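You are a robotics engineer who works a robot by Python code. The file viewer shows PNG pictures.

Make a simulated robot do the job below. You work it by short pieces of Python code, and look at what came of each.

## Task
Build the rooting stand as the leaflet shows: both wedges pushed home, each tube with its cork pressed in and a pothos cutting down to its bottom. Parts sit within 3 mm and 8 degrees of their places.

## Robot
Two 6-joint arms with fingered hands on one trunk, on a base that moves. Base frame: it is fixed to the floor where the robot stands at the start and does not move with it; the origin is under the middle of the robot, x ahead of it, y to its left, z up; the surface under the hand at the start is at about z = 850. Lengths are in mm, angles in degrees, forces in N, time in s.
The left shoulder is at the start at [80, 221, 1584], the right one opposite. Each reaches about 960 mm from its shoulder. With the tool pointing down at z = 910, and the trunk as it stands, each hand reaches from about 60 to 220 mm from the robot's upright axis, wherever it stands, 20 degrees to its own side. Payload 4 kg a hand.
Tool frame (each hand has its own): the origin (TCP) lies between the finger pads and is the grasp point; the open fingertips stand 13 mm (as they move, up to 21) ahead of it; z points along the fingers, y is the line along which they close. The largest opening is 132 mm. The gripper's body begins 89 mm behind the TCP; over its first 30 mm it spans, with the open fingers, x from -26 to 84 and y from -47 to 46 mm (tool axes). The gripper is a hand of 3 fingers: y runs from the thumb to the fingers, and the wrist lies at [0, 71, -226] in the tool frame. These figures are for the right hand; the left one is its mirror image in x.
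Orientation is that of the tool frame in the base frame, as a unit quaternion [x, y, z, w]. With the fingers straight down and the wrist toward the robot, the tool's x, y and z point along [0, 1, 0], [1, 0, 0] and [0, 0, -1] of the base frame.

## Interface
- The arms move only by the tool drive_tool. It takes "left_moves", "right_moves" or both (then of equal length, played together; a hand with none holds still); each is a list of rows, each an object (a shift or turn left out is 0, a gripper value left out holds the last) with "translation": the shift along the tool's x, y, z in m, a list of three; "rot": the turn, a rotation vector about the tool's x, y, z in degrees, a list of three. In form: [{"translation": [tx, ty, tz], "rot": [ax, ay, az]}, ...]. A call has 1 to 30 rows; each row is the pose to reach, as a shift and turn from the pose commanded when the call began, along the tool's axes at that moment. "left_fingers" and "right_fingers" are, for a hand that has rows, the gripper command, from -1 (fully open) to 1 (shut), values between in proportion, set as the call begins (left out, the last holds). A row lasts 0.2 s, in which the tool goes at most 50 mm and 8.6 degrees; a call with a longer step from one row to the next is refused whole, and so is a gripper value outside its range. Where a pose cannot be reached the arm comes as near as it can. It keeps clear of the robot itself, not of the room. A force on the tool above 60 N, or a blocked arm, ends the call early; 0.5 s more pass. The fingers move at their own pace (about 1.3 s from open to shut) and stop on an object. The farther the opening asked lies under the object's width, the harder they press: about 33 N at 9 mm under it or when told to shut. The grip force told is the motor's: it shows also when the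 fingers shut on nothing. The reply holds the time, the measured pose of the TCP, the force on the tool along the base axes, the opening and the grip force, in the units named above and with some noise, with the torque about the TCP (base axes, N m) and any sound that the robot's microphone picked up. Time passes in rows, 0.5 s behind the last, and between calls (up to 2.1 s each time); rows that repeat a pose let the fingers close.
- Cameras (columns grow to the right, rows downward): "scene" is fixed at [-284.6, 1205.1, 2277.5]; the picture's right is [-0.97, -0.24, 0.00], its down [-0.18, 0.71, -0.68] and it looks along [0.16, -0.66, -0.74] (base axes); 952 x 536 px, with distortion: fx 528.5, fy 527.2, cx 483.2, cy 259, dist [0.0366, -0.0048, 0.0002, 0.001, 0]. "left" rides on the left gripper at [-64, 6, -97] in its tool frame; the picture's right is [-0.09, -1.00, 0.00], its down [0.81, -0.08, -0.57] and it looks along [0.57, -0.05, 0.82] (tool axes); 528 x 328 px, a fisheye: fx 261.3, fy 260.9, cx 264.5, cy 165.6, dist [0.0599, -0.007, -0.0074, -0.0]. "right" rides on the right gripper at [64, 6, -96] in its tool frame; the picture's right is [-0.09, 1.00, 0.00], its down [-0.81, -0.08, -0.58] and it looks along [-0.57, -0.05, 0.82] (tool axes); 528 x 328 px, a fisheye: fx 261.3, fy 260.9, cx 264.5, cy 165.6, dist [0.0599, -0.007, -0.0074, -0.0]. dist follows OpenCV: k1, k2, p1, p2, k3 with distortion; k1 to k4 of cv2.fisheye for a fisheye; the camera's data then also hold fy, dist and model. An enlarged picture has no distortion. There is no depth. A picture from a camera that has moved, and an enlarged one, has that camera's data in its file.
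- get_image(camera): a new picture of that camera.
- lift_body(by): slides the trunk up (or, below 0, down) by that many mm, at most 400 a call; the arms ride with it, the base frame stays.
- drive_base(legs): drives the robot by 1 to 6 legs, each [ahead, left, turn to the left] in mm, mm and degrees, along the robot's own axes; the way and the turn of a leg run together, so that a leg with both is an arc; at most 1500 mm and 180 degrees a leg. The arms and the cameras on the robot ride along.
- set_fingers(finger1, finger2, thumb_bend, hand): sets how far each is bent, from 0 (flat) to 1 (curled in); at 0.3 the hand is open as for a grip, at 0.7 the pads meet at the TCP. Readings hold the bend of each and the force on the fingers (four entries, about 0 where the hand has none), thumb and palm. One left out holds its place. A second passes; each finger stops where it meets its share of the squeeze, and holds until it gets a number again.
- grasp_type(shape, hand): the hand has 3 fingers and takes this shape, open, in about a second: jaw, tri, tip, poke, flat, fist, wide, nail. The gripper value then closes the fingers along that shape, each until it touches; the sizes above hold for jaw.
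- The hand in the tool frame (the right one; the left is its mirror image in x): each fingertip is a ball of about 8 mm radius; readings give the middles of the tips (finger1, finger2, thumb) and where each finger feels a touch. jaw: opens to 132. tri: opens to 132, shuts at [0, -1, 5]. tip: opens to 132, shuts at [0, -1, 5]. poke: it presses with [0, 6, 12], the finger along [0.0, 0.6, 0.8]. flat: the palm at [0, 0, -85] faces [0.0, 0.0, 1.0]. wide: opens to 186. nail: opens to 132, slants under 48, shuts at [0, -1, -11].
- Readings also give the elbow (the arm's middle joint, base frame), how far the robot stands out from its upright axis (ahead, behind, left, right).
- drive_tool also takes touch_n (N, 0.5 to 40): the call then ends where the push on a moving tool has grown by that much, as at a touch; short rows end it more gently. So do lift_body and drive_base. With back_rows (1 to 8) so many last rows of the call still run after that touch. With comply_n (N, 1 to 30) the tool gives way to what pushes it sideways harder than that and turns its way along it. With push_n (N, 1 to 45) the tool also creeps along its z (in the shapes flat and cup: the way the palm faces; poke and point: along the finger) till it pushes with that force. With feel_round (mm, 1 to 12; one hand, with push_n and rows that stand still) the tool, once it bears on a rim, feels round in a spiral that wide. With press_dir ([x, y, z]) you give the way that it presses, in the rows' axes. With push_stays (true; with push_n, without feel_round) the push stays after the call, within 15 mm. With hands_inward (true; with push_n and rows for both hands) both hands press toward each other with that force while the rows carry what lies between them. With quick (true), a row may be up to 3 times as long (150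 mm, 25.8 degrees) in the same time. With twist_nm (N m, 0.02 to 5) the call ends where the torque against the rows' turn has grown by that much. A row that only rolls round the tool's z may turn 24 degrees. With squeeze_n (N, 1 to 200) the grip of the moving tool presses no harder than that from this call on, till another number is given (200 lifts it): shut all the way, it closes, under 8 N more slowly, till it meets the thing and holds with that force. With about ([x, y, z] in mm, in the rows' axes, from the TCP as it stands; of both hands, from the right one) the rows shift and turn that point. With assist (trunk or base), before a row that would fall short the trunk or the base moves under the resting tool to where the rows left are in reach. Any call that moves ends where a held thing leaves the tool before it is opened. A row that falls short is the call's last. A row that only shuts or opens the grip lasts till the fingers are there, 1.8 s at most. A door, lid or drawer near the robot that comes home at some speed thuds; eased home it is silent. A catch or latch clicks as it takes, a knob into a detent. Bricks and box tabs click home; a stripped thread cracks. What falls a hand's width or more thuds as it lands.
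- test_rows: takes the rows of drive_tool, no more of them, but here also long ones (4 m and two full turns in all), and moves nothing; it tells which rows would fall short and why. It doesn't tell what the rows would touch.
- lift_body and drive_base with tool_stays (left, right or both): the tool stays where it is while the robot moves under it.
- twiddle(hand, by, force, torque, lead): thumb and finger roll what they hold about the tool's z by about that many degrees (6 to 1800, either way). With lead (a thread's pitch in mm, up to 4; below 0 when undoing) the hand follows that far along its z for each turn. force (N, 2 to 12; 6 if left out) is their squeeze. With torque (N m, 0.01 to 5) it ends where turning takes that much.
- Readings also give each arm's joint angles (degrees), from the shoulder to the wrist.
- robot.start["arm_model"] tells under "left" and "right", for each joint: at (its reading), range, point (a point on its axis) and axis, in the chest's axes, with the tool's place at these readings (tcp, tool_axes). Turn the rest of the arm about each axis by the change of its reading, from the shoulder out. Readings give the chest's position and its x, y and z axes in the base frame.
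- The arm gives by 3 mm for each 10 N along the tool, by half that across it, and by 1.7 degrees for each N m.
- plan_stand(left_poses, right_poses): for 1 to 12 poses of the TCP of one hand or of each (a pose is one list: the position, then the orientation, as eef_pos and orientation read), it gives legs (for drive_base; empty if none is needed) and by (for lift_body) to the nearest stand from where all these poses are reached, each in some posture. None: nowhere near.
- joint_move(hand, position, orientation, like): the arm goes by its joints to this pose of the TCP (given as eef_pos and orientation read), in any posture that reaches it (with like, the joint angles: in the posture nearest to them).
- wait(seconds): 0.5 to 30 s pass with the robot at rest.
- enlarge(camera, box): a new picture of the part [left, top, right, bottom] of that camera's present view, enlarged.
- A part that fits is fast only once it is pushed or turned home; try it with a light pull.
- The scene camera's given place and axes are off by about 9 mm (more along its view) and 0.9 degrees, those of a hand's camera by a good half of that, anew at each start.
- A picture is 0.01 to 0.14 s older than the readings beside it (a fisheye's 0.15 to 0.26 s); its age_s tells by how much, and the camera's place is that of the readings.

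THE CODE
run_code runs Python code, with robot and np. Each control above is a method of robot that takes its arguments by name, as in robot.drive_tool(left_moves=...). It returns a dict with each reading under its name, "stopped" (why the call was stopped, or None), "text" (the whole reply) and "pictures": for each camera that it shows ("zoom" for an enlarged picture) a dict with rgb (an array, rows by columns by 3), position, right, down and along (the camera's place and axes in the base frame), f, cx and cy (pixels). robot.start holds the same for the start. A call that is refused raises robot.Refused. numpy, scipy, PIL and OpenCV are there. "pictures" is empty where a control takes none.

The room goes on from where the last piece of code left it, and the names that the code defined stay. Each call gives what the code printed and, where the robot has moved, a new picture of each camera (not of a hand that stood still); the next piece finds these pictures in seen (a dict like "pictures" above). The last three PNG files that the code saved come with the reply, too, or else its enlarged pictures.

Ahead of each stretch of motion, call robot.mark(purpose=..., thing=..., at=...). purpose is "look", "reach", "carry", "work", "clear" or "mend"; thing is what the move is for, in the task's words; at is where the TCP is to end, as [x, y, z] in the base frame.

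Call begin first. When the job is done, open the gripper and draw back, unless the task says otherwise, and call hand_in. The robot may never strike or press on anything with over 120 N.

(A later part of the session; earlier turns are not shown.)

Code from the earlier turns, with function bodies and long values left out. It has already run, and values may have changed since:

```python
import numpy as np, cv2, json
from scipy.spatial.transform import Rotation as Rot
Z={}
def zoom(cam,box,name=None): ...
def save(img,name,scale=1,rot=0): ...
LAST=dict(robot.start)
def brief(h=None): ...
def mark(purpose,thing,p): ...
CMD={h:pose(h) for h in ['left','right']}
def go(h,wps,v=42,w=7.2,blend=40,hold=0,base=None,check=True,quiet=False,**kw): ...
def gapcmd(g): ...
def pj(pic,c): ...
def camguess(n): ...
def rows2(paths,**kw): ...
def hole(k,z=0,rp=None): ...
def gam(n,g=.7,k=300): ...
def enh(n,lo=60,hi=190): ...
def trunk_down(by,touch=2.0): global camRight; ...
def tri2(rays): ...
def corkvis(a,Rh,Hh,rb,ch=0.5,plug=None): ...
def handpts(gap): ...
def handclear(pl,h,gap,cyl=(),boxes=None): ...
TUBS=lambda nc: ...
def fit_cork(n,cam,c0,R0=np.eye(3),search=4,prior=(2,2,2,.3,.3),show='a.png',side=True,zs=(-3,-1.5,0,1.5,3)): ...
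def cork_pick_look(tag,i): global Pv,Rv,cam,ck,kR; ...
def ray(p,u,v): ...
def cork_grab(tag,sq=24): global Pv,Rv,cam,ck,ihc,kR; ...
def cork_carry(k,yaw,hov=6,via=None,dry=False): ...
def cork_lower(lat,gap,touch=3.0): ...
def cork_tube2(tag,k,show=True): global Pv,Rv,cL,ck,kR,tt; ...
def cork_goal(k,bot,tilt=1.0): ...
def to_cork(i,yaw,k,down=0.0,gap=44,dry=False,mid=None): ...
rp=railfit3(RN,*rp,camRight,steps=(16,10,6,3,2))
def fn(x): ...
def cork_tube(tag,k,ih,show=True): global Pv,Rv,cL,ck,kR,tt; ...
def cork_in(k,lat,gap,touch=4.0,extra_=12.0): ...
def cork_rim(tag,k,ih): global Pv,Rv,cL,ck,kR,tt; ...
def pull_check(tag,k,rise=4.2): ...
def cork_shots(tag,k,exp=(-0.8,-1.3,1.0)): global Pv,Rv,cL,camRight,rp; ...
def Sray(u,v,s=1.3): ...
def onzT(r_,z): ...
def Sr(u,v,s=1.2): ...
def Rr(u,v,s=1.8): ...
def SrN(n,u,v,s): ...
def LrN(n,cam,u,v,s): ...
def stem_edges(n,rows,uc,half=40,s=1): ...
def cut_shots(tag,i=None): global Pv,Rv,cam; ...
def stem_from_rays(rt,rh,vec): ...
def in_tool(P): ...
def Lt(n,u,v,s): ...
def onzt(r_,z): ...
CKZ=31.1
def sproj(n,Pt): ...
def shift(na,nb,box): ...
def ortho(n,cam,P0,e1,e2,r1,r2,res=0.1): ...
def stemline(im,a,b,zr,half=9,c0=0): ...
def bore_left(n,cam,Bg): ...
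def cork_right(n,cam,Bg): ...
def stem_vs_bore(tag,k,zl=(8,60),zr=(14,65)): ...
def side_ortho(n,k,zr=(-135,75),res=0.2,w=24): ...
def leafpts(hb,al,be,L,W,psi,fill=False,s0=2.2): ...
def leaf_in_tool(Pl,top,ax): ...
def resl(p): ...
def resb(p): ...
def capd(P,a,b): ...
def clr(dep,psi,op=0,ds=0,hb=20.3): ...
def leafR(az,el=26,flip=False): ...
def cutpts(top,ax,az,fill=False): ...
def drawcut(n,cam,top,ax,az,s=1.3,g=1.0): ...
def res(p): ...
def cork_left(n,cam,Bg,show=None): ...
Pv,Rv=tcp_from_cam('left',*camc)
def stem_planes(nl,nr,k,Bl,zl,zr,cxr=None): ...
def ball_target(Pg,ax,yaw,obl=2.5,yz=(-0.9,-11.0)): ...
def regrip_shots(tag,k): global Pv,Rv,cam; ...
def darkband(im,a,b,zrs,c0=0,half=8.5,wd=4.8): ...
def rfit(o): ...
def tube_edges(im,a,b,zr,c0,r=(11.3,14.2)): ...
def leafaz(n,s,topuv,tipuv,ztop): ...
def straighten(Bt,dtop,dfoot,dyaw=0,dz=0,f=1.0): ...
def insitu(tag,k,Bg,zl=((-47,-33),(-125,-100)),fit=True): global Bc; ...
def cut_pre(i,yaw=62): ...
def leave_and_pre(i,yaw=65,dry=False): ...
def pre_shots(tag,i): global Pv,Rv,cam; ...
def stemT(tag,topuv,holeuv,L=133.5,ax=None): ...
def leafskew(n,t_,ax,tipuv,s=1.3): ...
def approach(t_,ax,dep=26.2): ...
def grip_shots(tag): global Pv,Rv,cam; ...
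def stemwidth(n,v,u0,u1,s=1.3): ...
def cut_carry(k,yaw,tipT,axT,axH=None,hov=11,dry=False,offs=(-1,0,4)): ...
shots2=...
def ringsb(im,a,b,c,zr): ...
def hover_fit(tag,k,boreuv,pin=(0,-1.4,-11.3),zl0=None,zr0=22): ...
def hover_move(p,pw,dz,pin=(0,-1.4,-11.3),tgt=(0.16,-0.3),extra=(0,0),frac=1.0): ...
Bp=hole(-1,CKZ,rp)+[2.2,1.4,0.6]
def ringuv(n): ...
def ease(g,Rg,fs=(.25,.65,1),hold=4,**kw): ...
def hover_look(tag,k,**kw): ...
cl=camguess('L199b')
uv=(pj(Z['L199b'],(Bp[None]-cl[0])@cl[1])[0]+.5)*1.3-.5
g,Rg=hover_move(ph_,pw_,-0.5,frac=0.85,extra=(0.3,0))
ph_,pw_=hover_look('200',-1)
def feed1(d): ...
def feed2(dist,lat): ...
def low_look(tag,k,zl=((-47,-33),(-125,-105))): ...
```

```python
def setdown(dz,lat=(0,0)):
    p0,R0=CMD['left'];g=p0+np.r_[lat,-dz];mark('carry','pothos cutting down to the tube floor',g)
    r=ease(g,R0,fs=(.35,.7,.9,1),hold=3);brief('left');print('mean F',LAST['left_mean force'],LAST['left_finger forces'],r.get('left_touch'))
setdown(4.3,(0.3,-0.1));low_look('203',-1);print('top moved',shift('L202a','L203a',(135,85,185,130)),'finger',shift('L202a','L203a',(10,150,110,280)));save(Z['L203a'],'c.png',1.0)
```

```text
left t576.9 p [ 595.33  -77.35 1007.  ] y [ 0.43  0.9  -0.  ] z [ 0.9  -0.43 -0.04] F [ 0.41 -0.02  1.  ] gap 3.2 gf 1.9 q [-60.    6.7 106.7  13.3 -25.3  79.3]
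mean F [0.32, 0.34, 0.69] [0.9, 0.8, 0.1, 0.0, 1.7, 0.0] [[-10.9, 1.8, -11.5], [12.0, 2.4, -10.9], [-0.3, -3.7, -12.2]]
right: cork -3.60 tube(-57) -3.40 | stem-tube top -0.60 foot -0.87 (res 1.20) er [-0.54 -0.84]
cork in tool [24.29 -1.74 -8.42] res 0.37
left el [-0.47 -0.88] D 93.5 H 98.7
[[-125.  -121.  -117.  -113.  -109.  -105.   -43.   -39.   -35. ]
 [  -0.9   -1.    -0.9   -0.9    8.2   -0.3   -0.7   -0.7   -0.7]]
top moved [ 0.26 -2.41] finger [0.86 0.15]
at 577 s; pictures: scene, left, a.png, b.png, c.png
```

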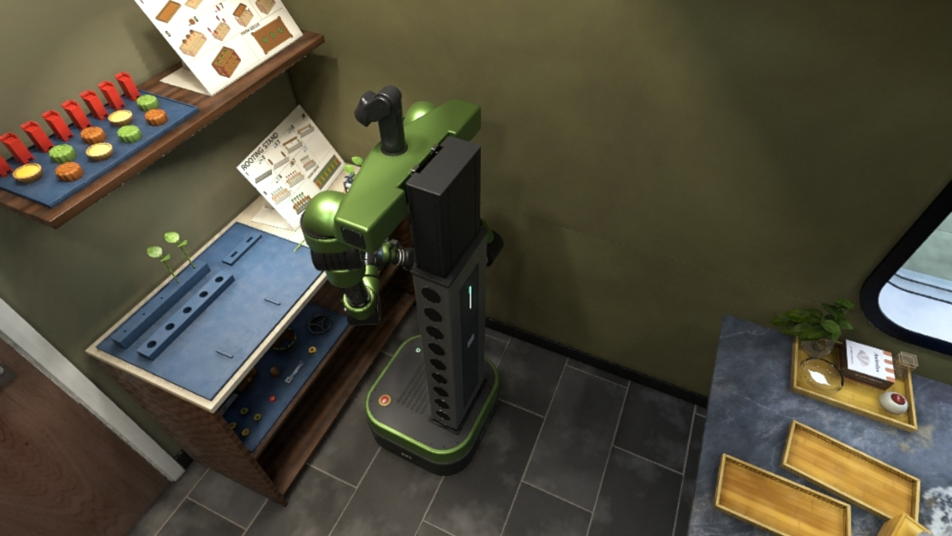

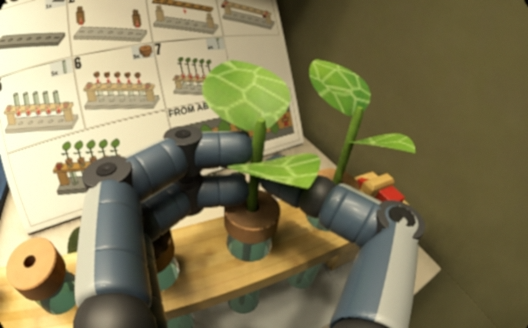

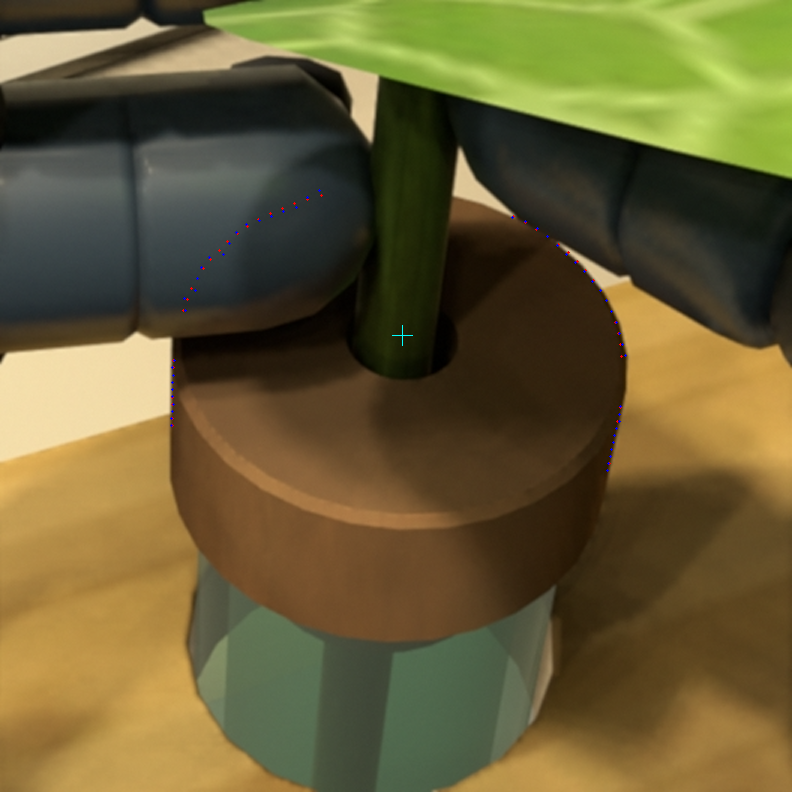

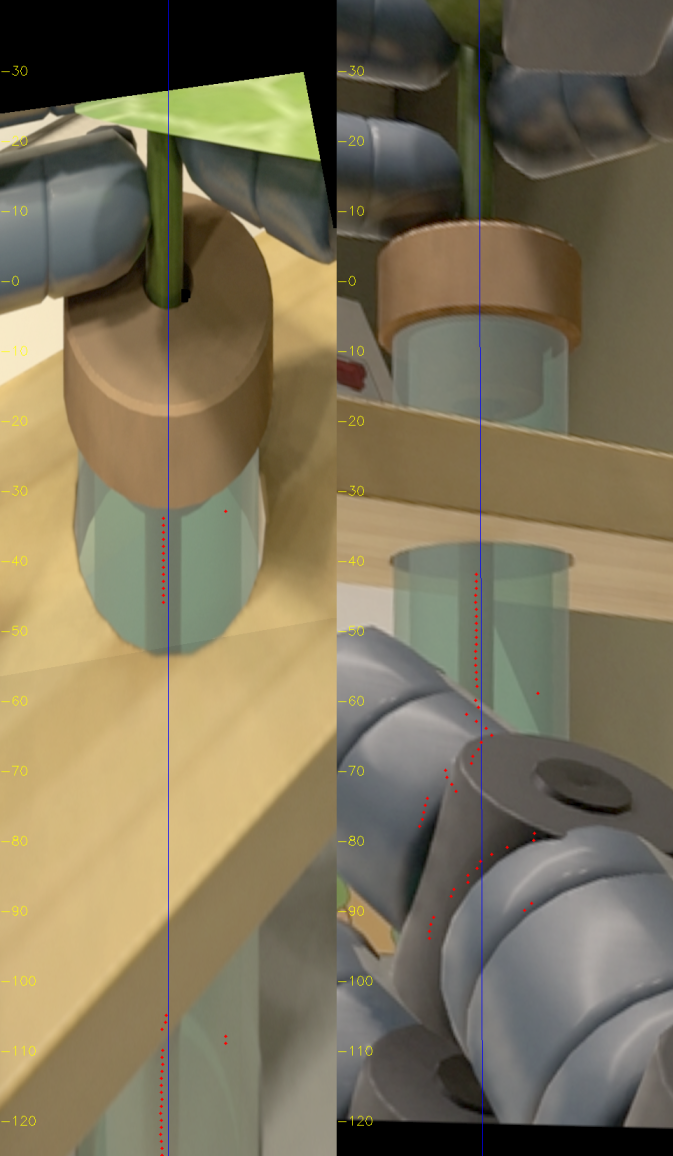

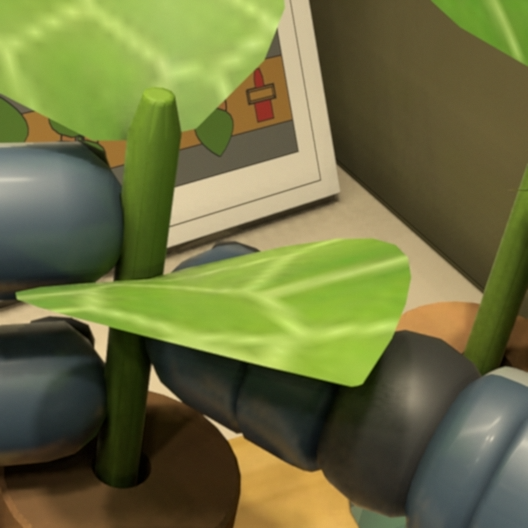

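```python
def release(tag,k):
    p0,R0=CMD['left'];mark('clear','pothos cutting',p0)
    r=rows2({'left':[(p0,R0)]*3},left_fingers=gapcmd(28));brief('left');print(LAST['left_mean force'],LAST['left_finger forces'])
    low_look(tag,k);Z['L%se'%tag]=zoom('left',[170,40,430,300]);save(Z['L%se'%tag],'a.png',1.3);save(Z['L%sa'%tag],'c.png',1.0)
release('204',-1)
```

```text
left t578.5 p [ 595.43  -77.33 1006.8 ] y [ 0.43  0.9  -0.  ] z [ 0.9  -0.43 -0.04] F [ 0.37  0.18 -0.3 ] gap 27.9 gf 0.0 q [-60.    6.7 106.7  13.3 -25.3  79.3]
[-0.12, 0.01, 0.05] [0.0, 0.0, 0.1, 0.0, 0.0, 0.1]
right: cork -3.40 tube(-57) -3.45 | stem-tube top -0.35 foot -1.34 (res 1.15) er [-0.54 -0.84]
cork in tool [24.05 -1.69 -8.67] res 0.60
left el [-0.47 -0.88] D 93.3 H 98.4
[[-125.  -121.  -117.  -113.  -109.  -105.   -43.   -39.   -35. ]
 [  -0.9   -0.8   -0.8   -0.8    1.9   -0.5   -0.7   -0.7   -0.7]]
at 579 s; pictures: scene, left, b.png, a.png, c.png
```

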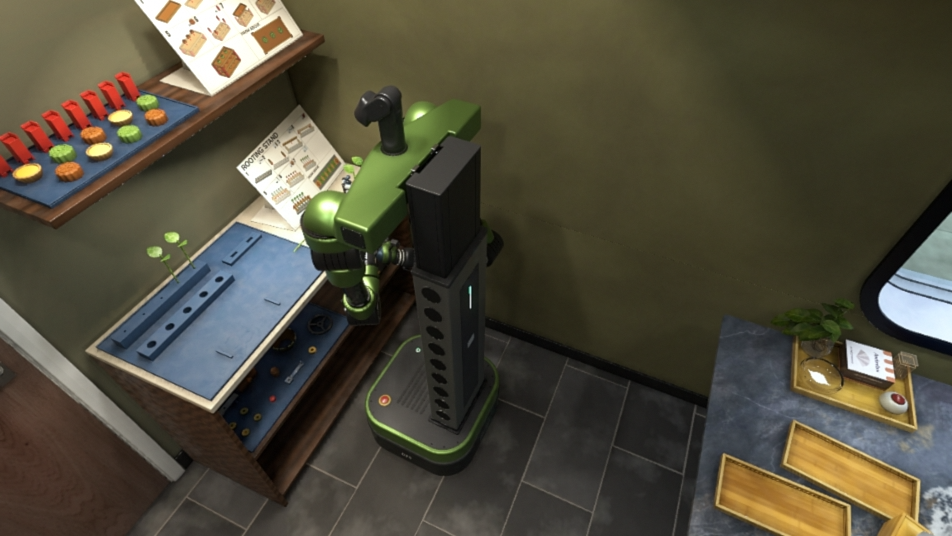

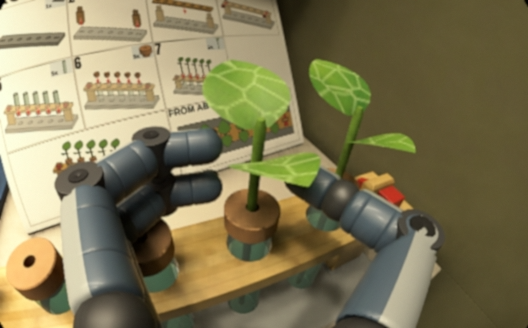

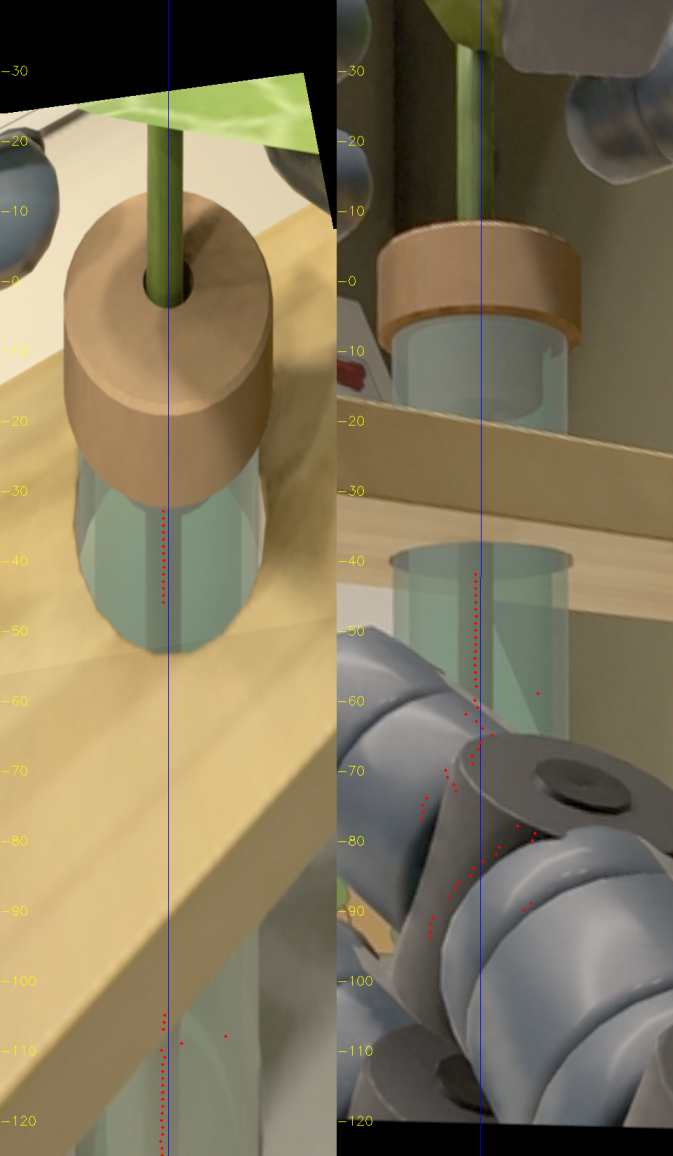

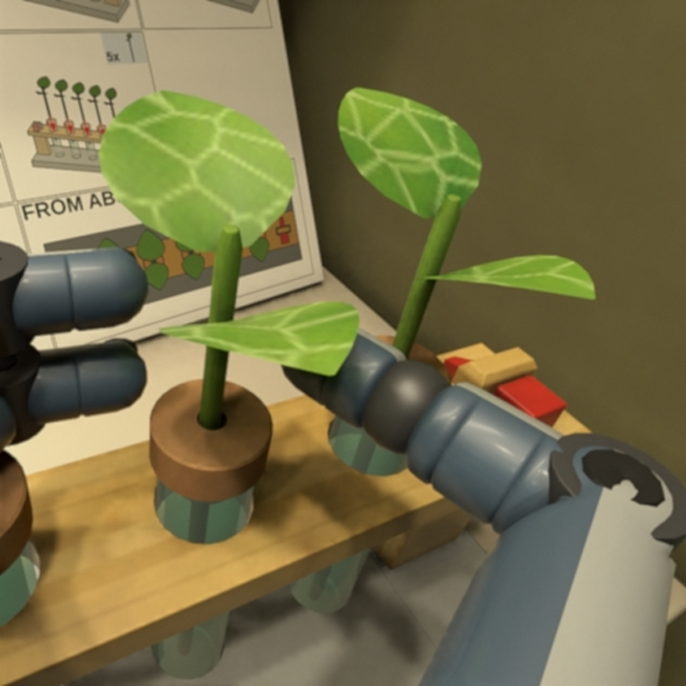

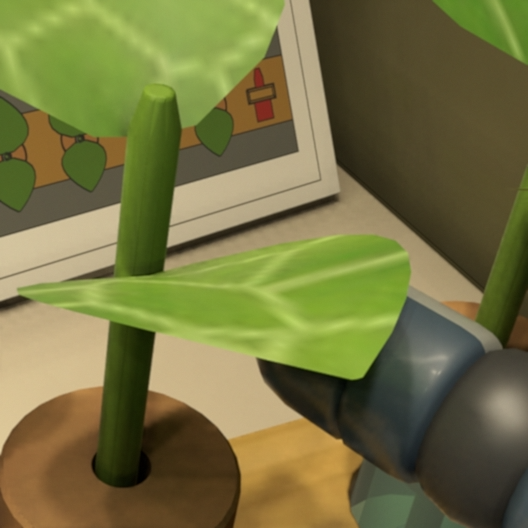

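```python
r=leave_and_pre(1)
pre_shots('205',1);Z['R205']=zoom('right',[370,0,520,170]);save(gam('R205',.7,330),'c.png',1.5);print(Pv,CMD['left'][0]-Pv)
```

```text
left t584.0 p [ 823.1   562.79 1012.5 ] y [ 0.42  0.91 -0.01] z [ 0.9  -0.42 -0.09] F [0.82 0.47 0.9 ] gap 29.0 gf 0.0 q [ 33.1  23.1  86.6  89.7 -99.   23.2]
[ 825.63  566.06 1009.88] [-0.79 -4.05  0.49]
at 584 s; pictures: scene, left, a.png, b.png, c.png
```

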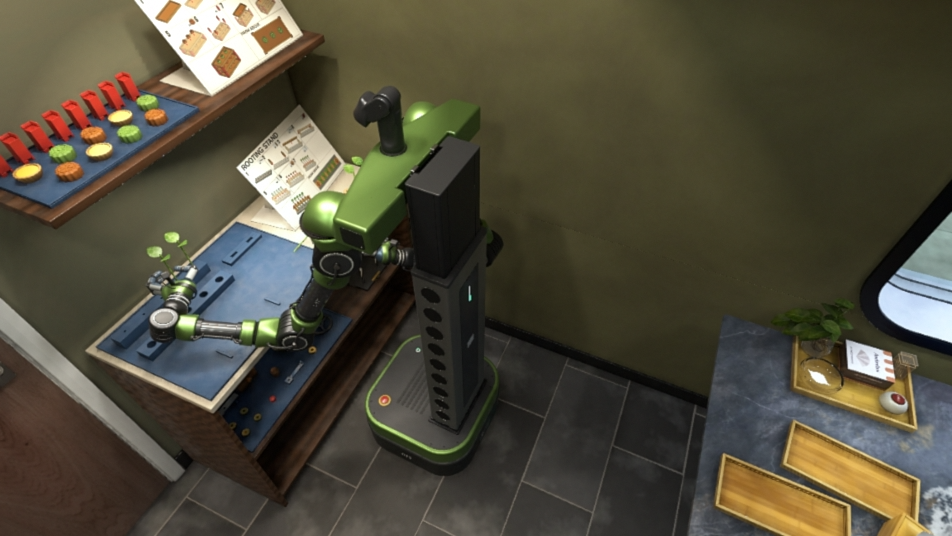

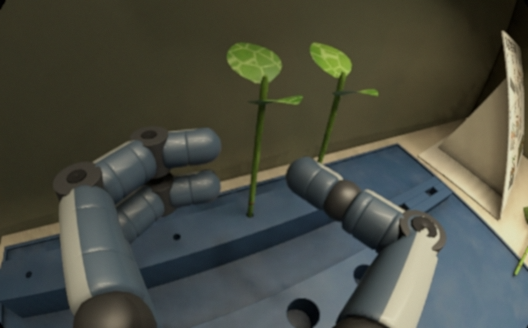

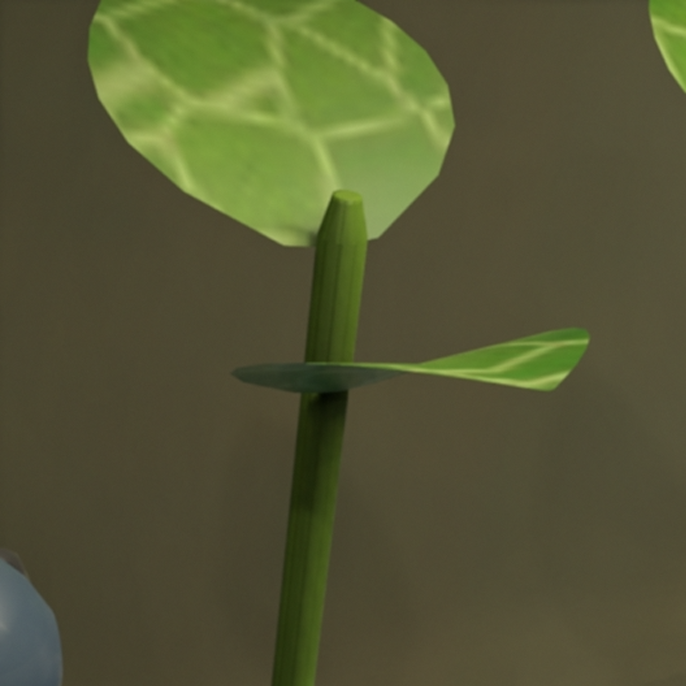

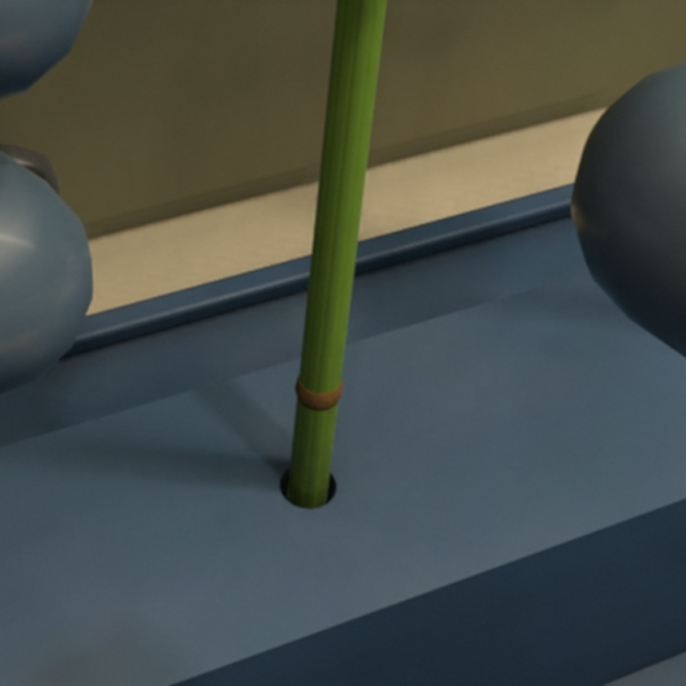

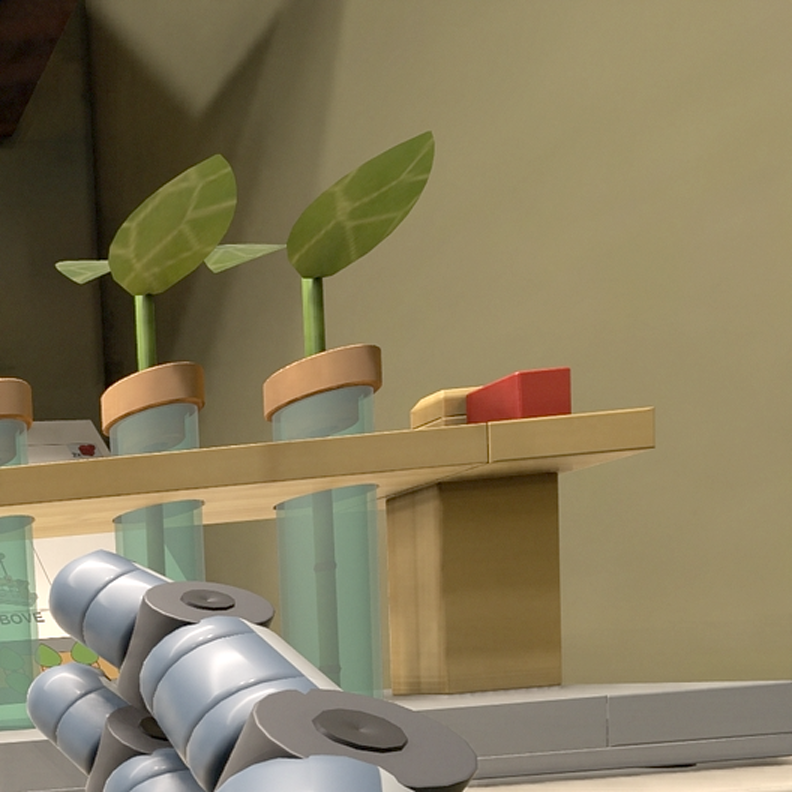

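```python
t_,h_,f_=stemT('205',(346,196),(309,487));ax=(h_-t_)/np.linalg.norm(h_-t_);print(t_,h_,ax.round(4),Pv+Rv@t_,Pv+Rv@h_,leafskew('L205a',t_,ax,(554,389)))
def slide_in(t_,ax,tag,dep=26.1,comp=(0,0.5,-1.7)):
    g,Rg=approach(t_,ax,dep);g=g+Rg@np.array(comp);mark('reach','pothos cutting',g)
    r=go('left',[(g-Rg[:,2]*14-[0,0,1.5],Rg,6),(g,Rg)],v=26,hold=4,quiet=True,fingers=gapcmd(24));brief('left');print(LAST['left_fingertips']);grip_shots(tag)
slide_in(t_,ax,'206')
```

```text
[-23.78  -4.2   62.24] [109.62  -3.05  66.9 ] [1.   0.01 0.03] [ 882.    535.33 1028.18] [875.32 537.66 894.87] (np.float64(-30.2), array([-0. , -0.8]))
left t585.9 p [ 887.38  530.36 1004.2 ] y [ 0.42  0.91 -0.01] z [ 0.9  -0.42 -0.09] F [-0.88 -0.18  0.1 ] gap 24.6 gf 0.0 q [ 26.6  28.9  76.2  87.  -92.6  18.4]
[[-11.8, 20.6, -10.9], [11.9, 20.1, -10.9], [-0.4, -20.8, -12.1]]
at 586 s; pictures: scene, left, a.png, b.png
```

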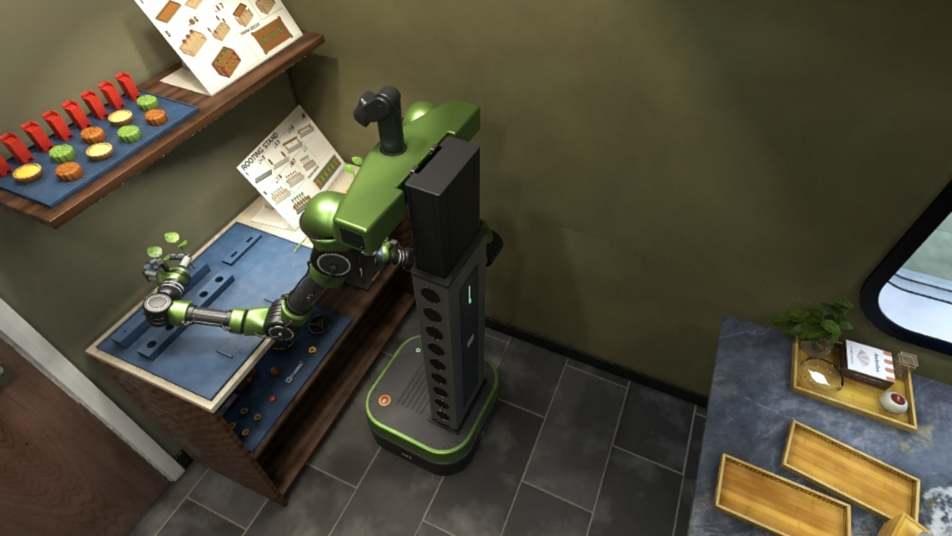

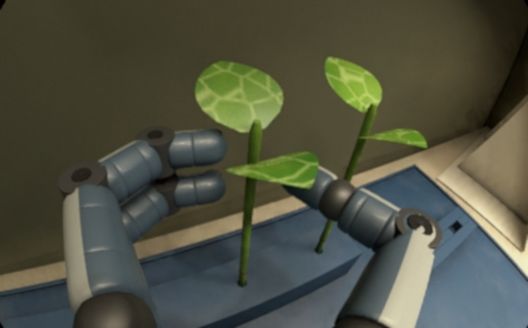

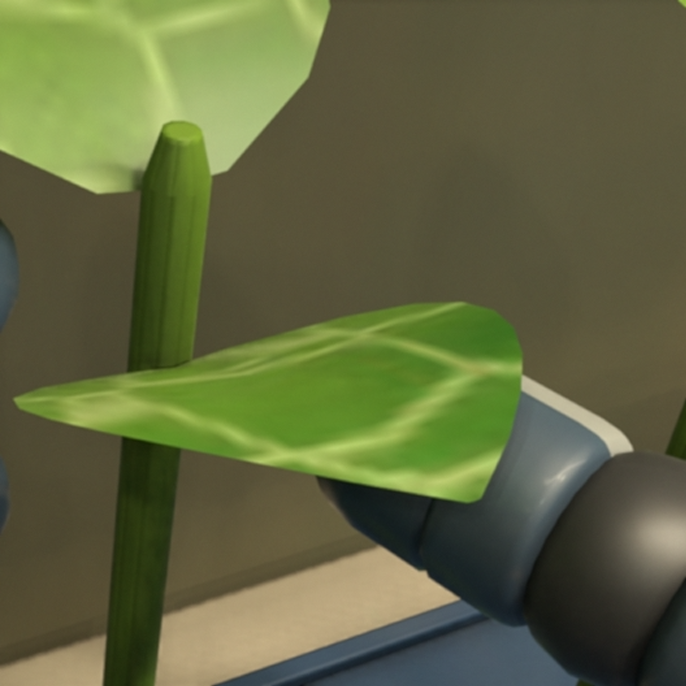

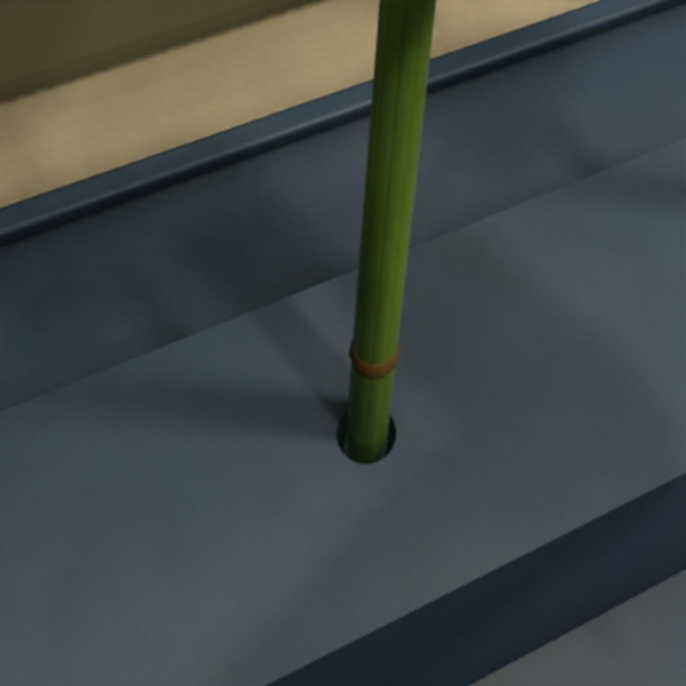

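```python
def close_on(tag,topuv,holeuv,tag2):
    t_,h_,f_=stemT(tag,topuv,holeuv);P=f_(0);print('before',t_,P,((h_-t_)/133.5).round(4))
    d=np.array([t_[0]+26.15,P[1]+0.9,P[2]+10.8])
    if np.abs(d).max()>2: print('too far off',d);return
    p0,R0=CMD['left'];g=p0+R0@d
    r=rows2({'left':[(g,R0)]*6},left_fingers=gapcmd(0.8),squeeze_n=2);brief('left');print(d,LAST['left_fingertips'],LAST['left_finger forces'],r.get('left_touch'),LAST['left_mean force']);grip_shots(tag2)
close_on('206',(182,131),(366,434),'207')
```

```text
before [-25.66   0.04 -11.16] [  0.     0.16 -10.27] [1.   0.   0.03]
left t587.2 p [ 888.24  532.17 1003.4 ] y [ 0.42  0.91 -0.01] z [ 0.9  -0.42 -0.09] F [ 0.18 -0.88  0.3 ] gap 1.7 gf 2.3 q [ 26.6  29.1  75.9  87.  -92.6  18.3]
[0.49 1.06 0.53] [[-11.9, 9.2, -11.3], [12.4, 9.2, -10.1], [-0.6, -10.8, -11.5]] [0.9, 0.9, 0.1, 0.0, 2.1, 0.1] [[-12.2, 1.9, -12.5], [11.3, 1.5, -11.4], [-0.7, -4.0, -12.1]] [-0.1, 0.07, 0.03]
at 587 s; pictures: scene, left, a.png, b.png
```

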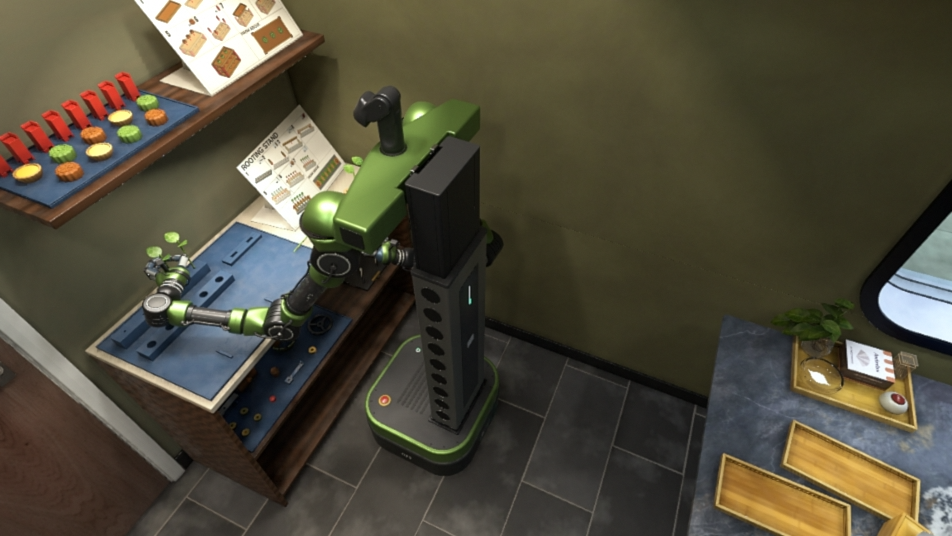

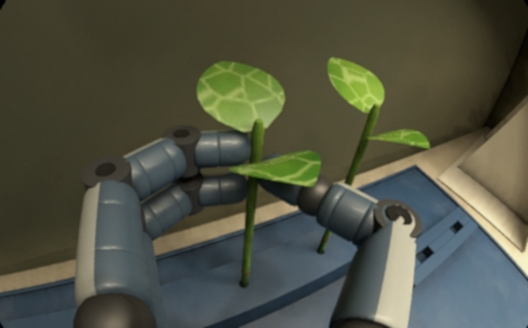

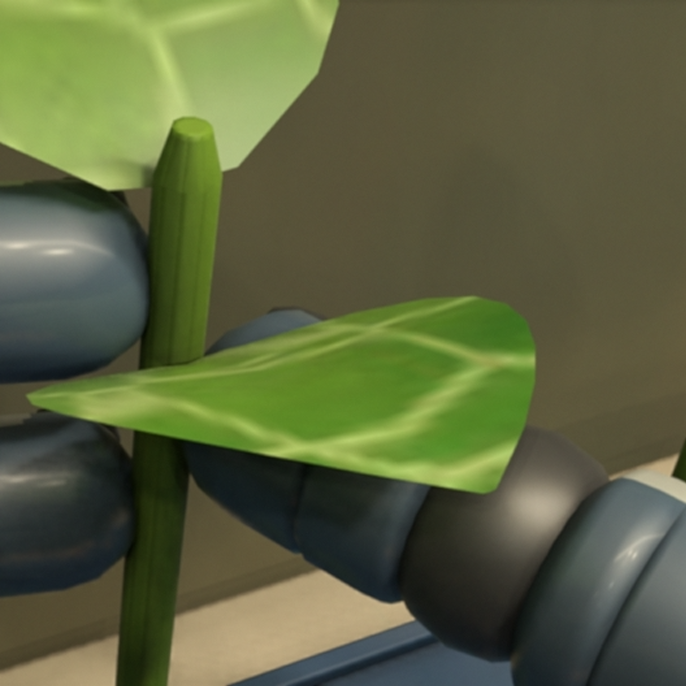

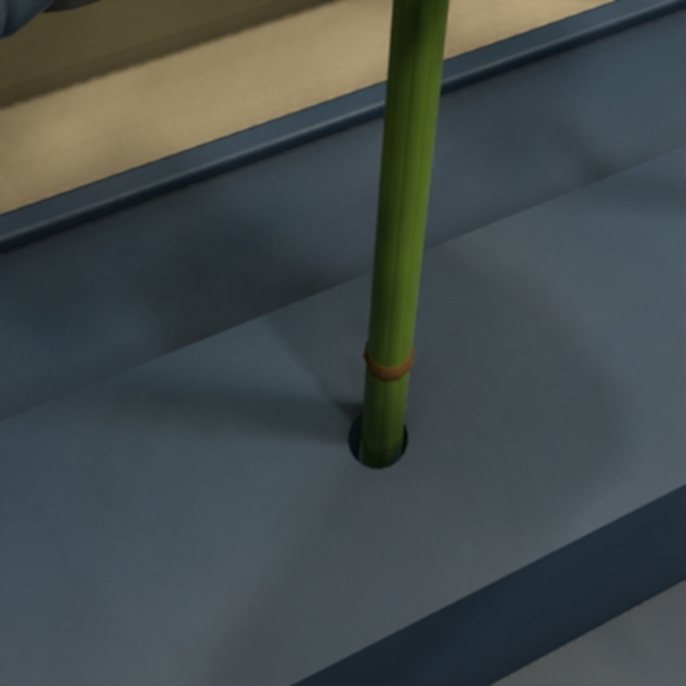

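```python
def carry_to(k,tag,topuv,holeuv,tipuv,tag2):
    global ph_,pw_
    t_,h_,f_=stemT(tag,topuv,holeuv);axT=(h_-t_)/np.linalg.norm(h_-t_);sk=leafskew('L%sa'%tag,t_,axT,tipuv);print(t_,f_(0),axT.round(4),sk)
    tipT=f_(0)+axT*(174.1+t_[0])
    r=cut_carry(k,90.55+sk[0],tipT,axT,offs=(1.3,-1.8,0.5))
    if r:
        print(LAST['left_finger forces'],r.get('left_touch'));ph_,pw_=hover_look(tag2,k,pin=tuple(f_(0)+[0,0,-0.4]));save(Z['L%sa'%tag2],'b.png',1.0)
carry_to(0,'207',(192,126),(383,438),(490,492),'208')
```

```text
[-26.65  -0.61 -12.27] [  0.    -0.77 -11.31] [ 1.   -0.01  0.04] (np.float64(-28.6), array([-0.1, -0.9]))
tip path [[872, 535, 871], [874, 535, 904], [841, 529, 924], [806, 515, 935], [780, 486, 940], [759, 453, 942]] ... [[642, 250, 982], [626, 215, 993], [613, 177, 1000], [605, 138, 1003], [600, 98, 1002], [594, 58, 1002], [589, 18, 1001], [586, -9, 996], [585, -19, 993]] 20
left t593.4 p [ 594.84  -23.29 1140.5 ] y [0.47 0.88 0.01] z [ 0.88 -0.47 -0.04] F [-0.12 -0.43 -0.6 ] gap 2.1 gf 1.8 q [-54.4  10.5 127.7  17.5 -51.3  79.4]
[0.9, 0.8, 0.1, 0.1, 2.0, 0.1] [[-11.6, 3.0, -12.8], [10.8, 2.2, -10.8], [-0.8, -3.4, -11.8]]
rings in the picture [(289.8, 165.7), (275.0, 290.0)]
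cork fit dz -2.7 res 0.27 bore-model [1.2 1.3 0.6] rings L [32.2 66.9] R [34.4] z0 2.4 res [-0.8  1.  -0.3  0.6 -0.1 -0.1  0.1  0.2  0.3]
stem-bore at cork top [ 2.48 -2.27] lean deg [-0.68  0.35] tip height 10.0 pinch over cork 156.5
at 593 s; pictures: scene, left, a.png, o.png, b.png
```

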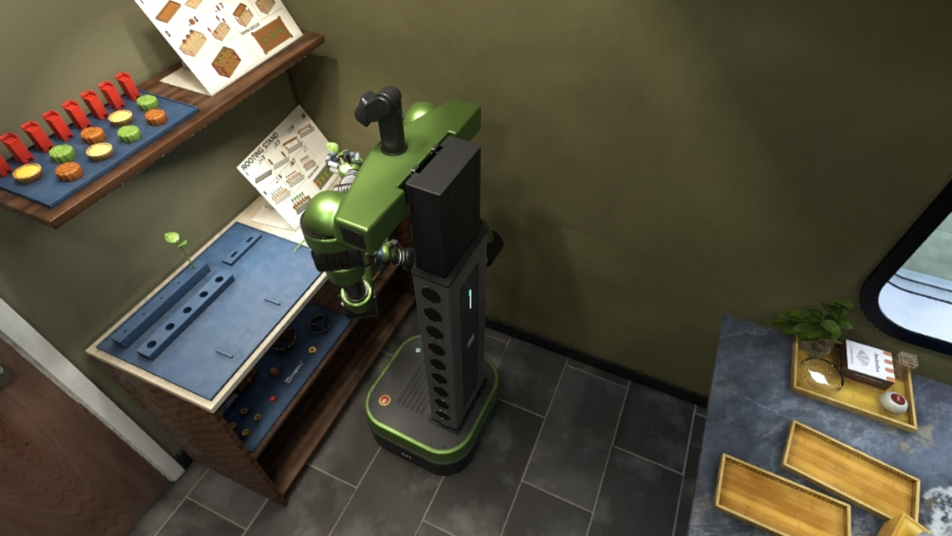

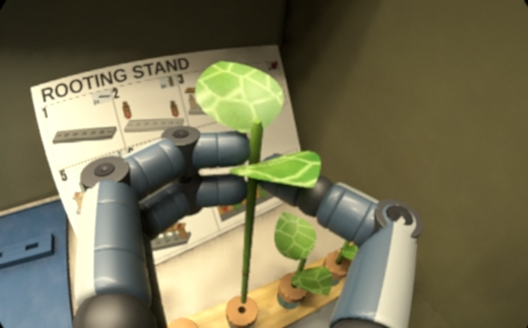

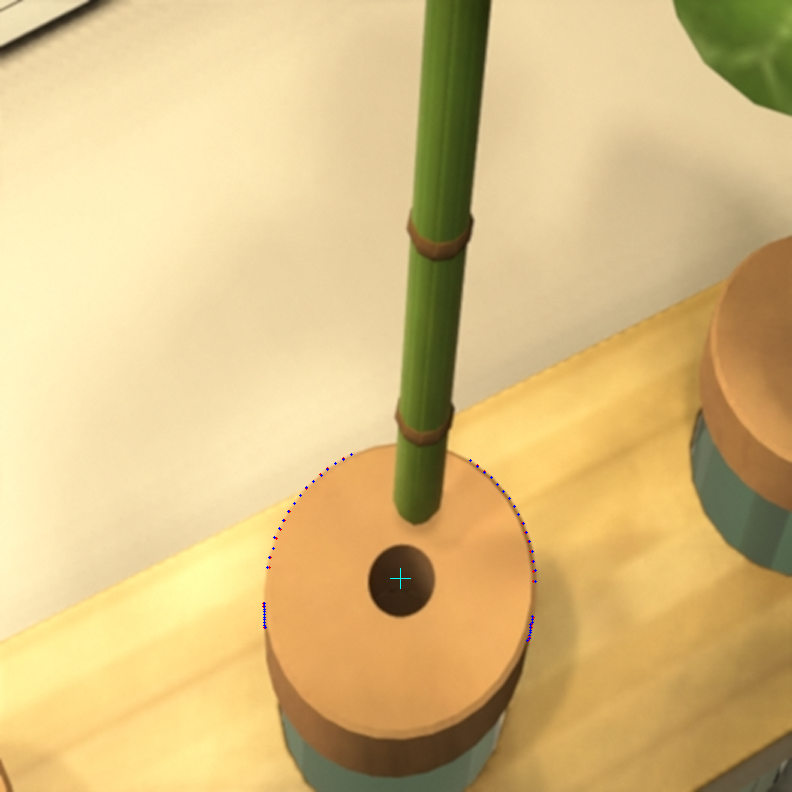

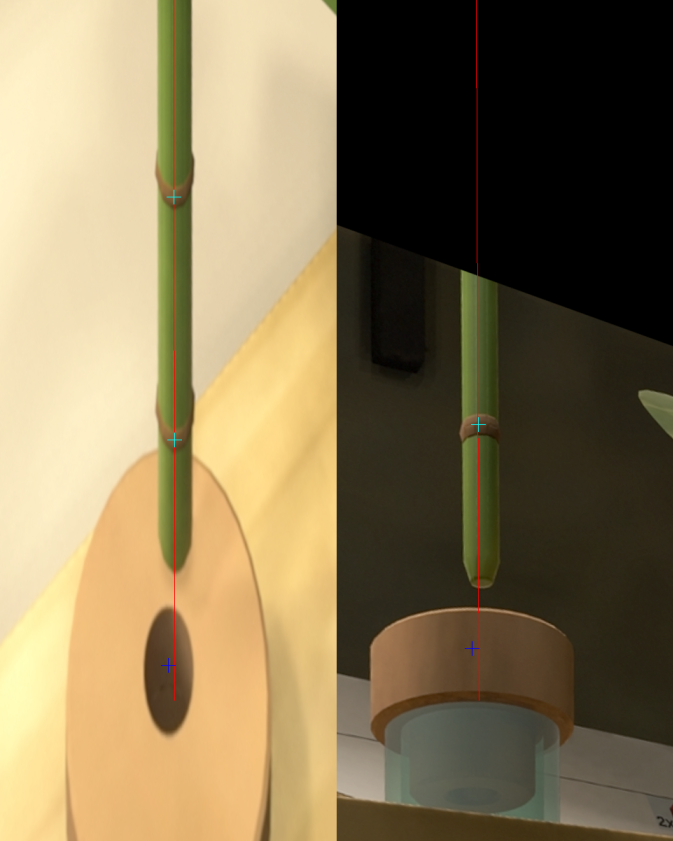

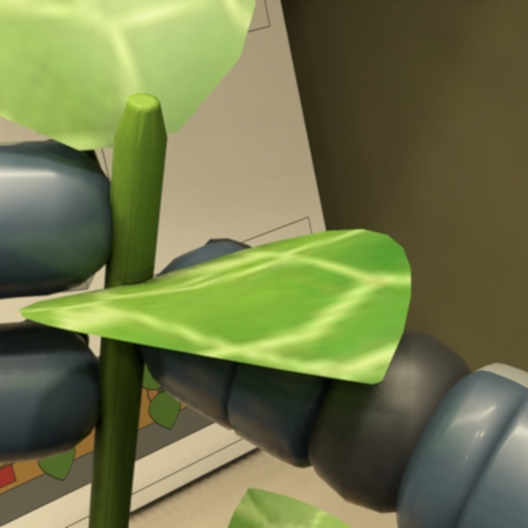

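```python
PIN=(0,-0.8,-11.7)
g,Rg=hover_move(ph_,pw_,-0.5,pin=PIN,frac=0.85,extra=(0,-0.4));print(g-CMD['left'][0])
r=ease(g,Rg);brief('left');ph_,pw_=hover_look('209',0,pin=PIN)
```

```text
[-0.54  0.38 -0.67]
left t594.9 p [ 594.6   -23.13 1140.2 ] y [0.47 0.88 0.01] z [ 0.88 -0.47 -0.05] F [-0.55  0.2  -0.3 ] gap 2.1 gf 1.7 q [-54.4  10.9 127.9  17.2 -52.8  80.1]
rings in the picture [(289.7, 165.7), (277.5, 290.7)]
cork fit dz -2.0 res 0.29 bore-model [1.  0.9 0.6] rings L [26.1 63. ] R [35.5] z0 2.4 res [-1.8  2.6 -0.7  1.3 -0.1 -0.6  0.4  0.4  0.2]
stem-bore at cork top [0.36 0.07] lean deg [-0.05 -0.11] tip height 9.9 pinch over cork 157.3
at 595 s; pictures: scene, a.png, o.png
```

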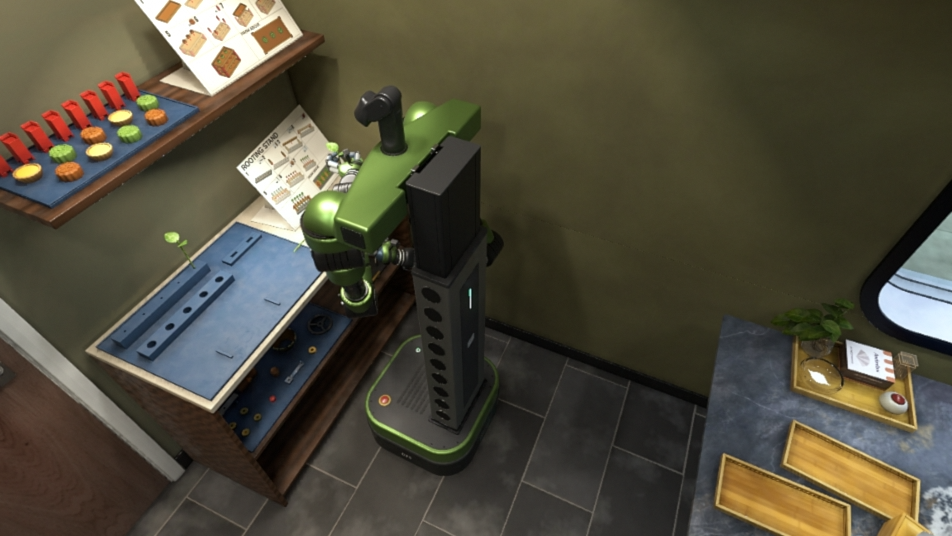

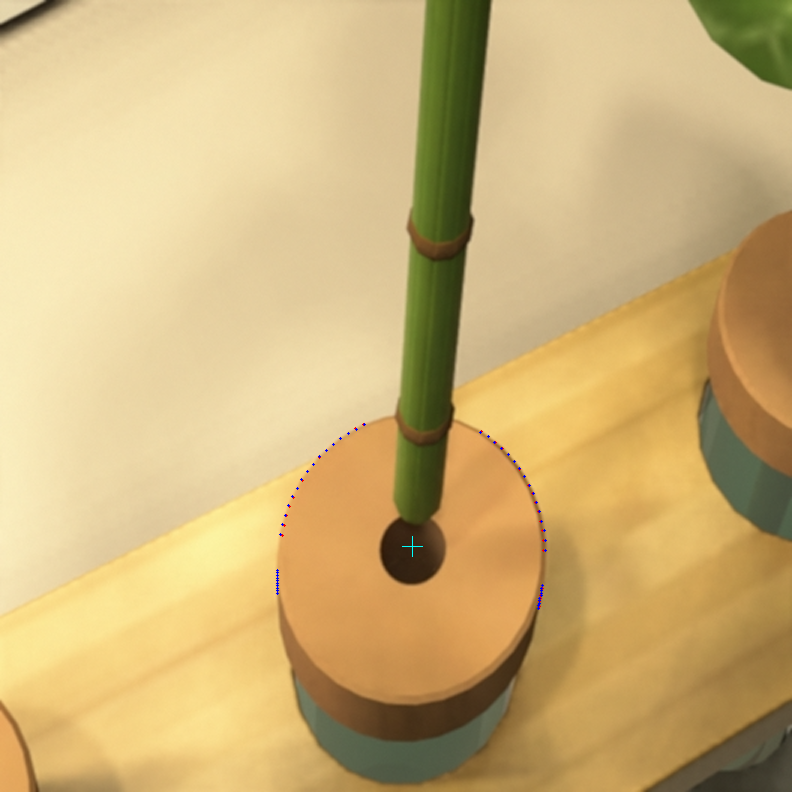

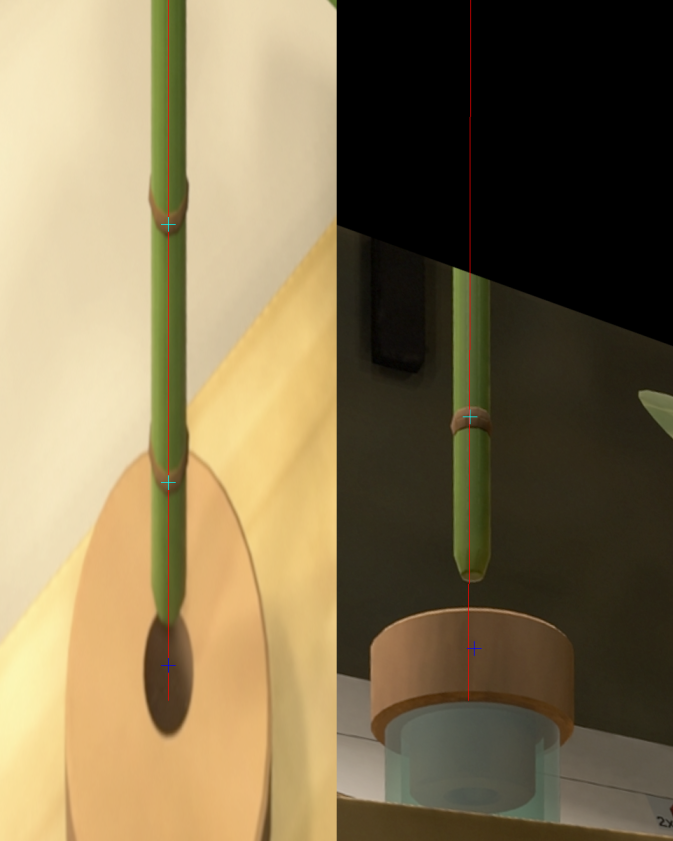

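```python
def feed_all(k,tagprev,tag,d,tipH,lat=(0.6,0.1)):
    feed1(d);shots2(tag,k);a_,b_=ringuv('L%sb'%tagprev)[0],ringuv('L%sb'%tag)[0];print('ring',np.round(a_,1),np.round(b_,1))
    if np.abs(np.subtract(a_,b_)).max()>3.5: save(Z['L%sb'%tag],'a.png',1.1);save(gam('R'+tag,.7,330),'b.png',1.1);print('stopped');return
    feed2(124.6+tipH-18-4.2,lat);low_look(tag+'x',k);save(Z['L%sxa'%tag],'c.png',1.0)
feed_all(0,'209','210',(0.2,0.0),9.9)
```

```text
left t596.8 p [ 592.93  -22.44 1123.1 ] y [0.47 0.88 0.01] z [ 0.88 -0.47 -0.05] F [ 0.14 -0.18 -1.  ] gap 2.1 gf 2.3 q [-54.3   8.8 126.8  18.  -49.7  78.8]
[1.0, 0.7, 0.0, 0.0, 1.9, 0.1] [[-12.6, 3.2, -12.2], [10.8, 2.0, -11.1], [-0.5, -3.2, -11.6]]
ring [289.7 165.7] [289.3 165.5]
left t600.5 p [ 594.48  -22.54 1010.6 ] y [0.47 0.88 0.01] z [ 0.88 -0.47 -0.05] F [-0.57  0.29  0.1 ] gap 2.1 gf 2.3 q [-54.2   0.  116.   27.1 -31.5  67.2]
[-0.1, 0.1, 0.11] [0.9, 0.8, 0.0, 0.0, 1.9, 0.0] [[-12.3, 3.7, -11.9], [11.4, 1.5, -11.5], [-0.8, -3.3, -11.2]]
right: cork -4.74 tube(-57) -4.60 | stem-tube top -0.57 foot -0.27 (res 0.03) er [-0.37 -0.93]
cork in tool [27.71 -1.52 -8.77] res 0.46
left el [-0.49 -0.87] D 91.4 H 103.6
[[-125.  -121.  -117.  -113.  -109.  -105.   -43.   -39.   -35. ]
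 [  -0.3   -0.3   -0.2   -0.3   -7.7   -4.6   -0.5   -0.5   -0.5]]
at 601 s; pictures: scene, left, a.png, b.png, c.png
```

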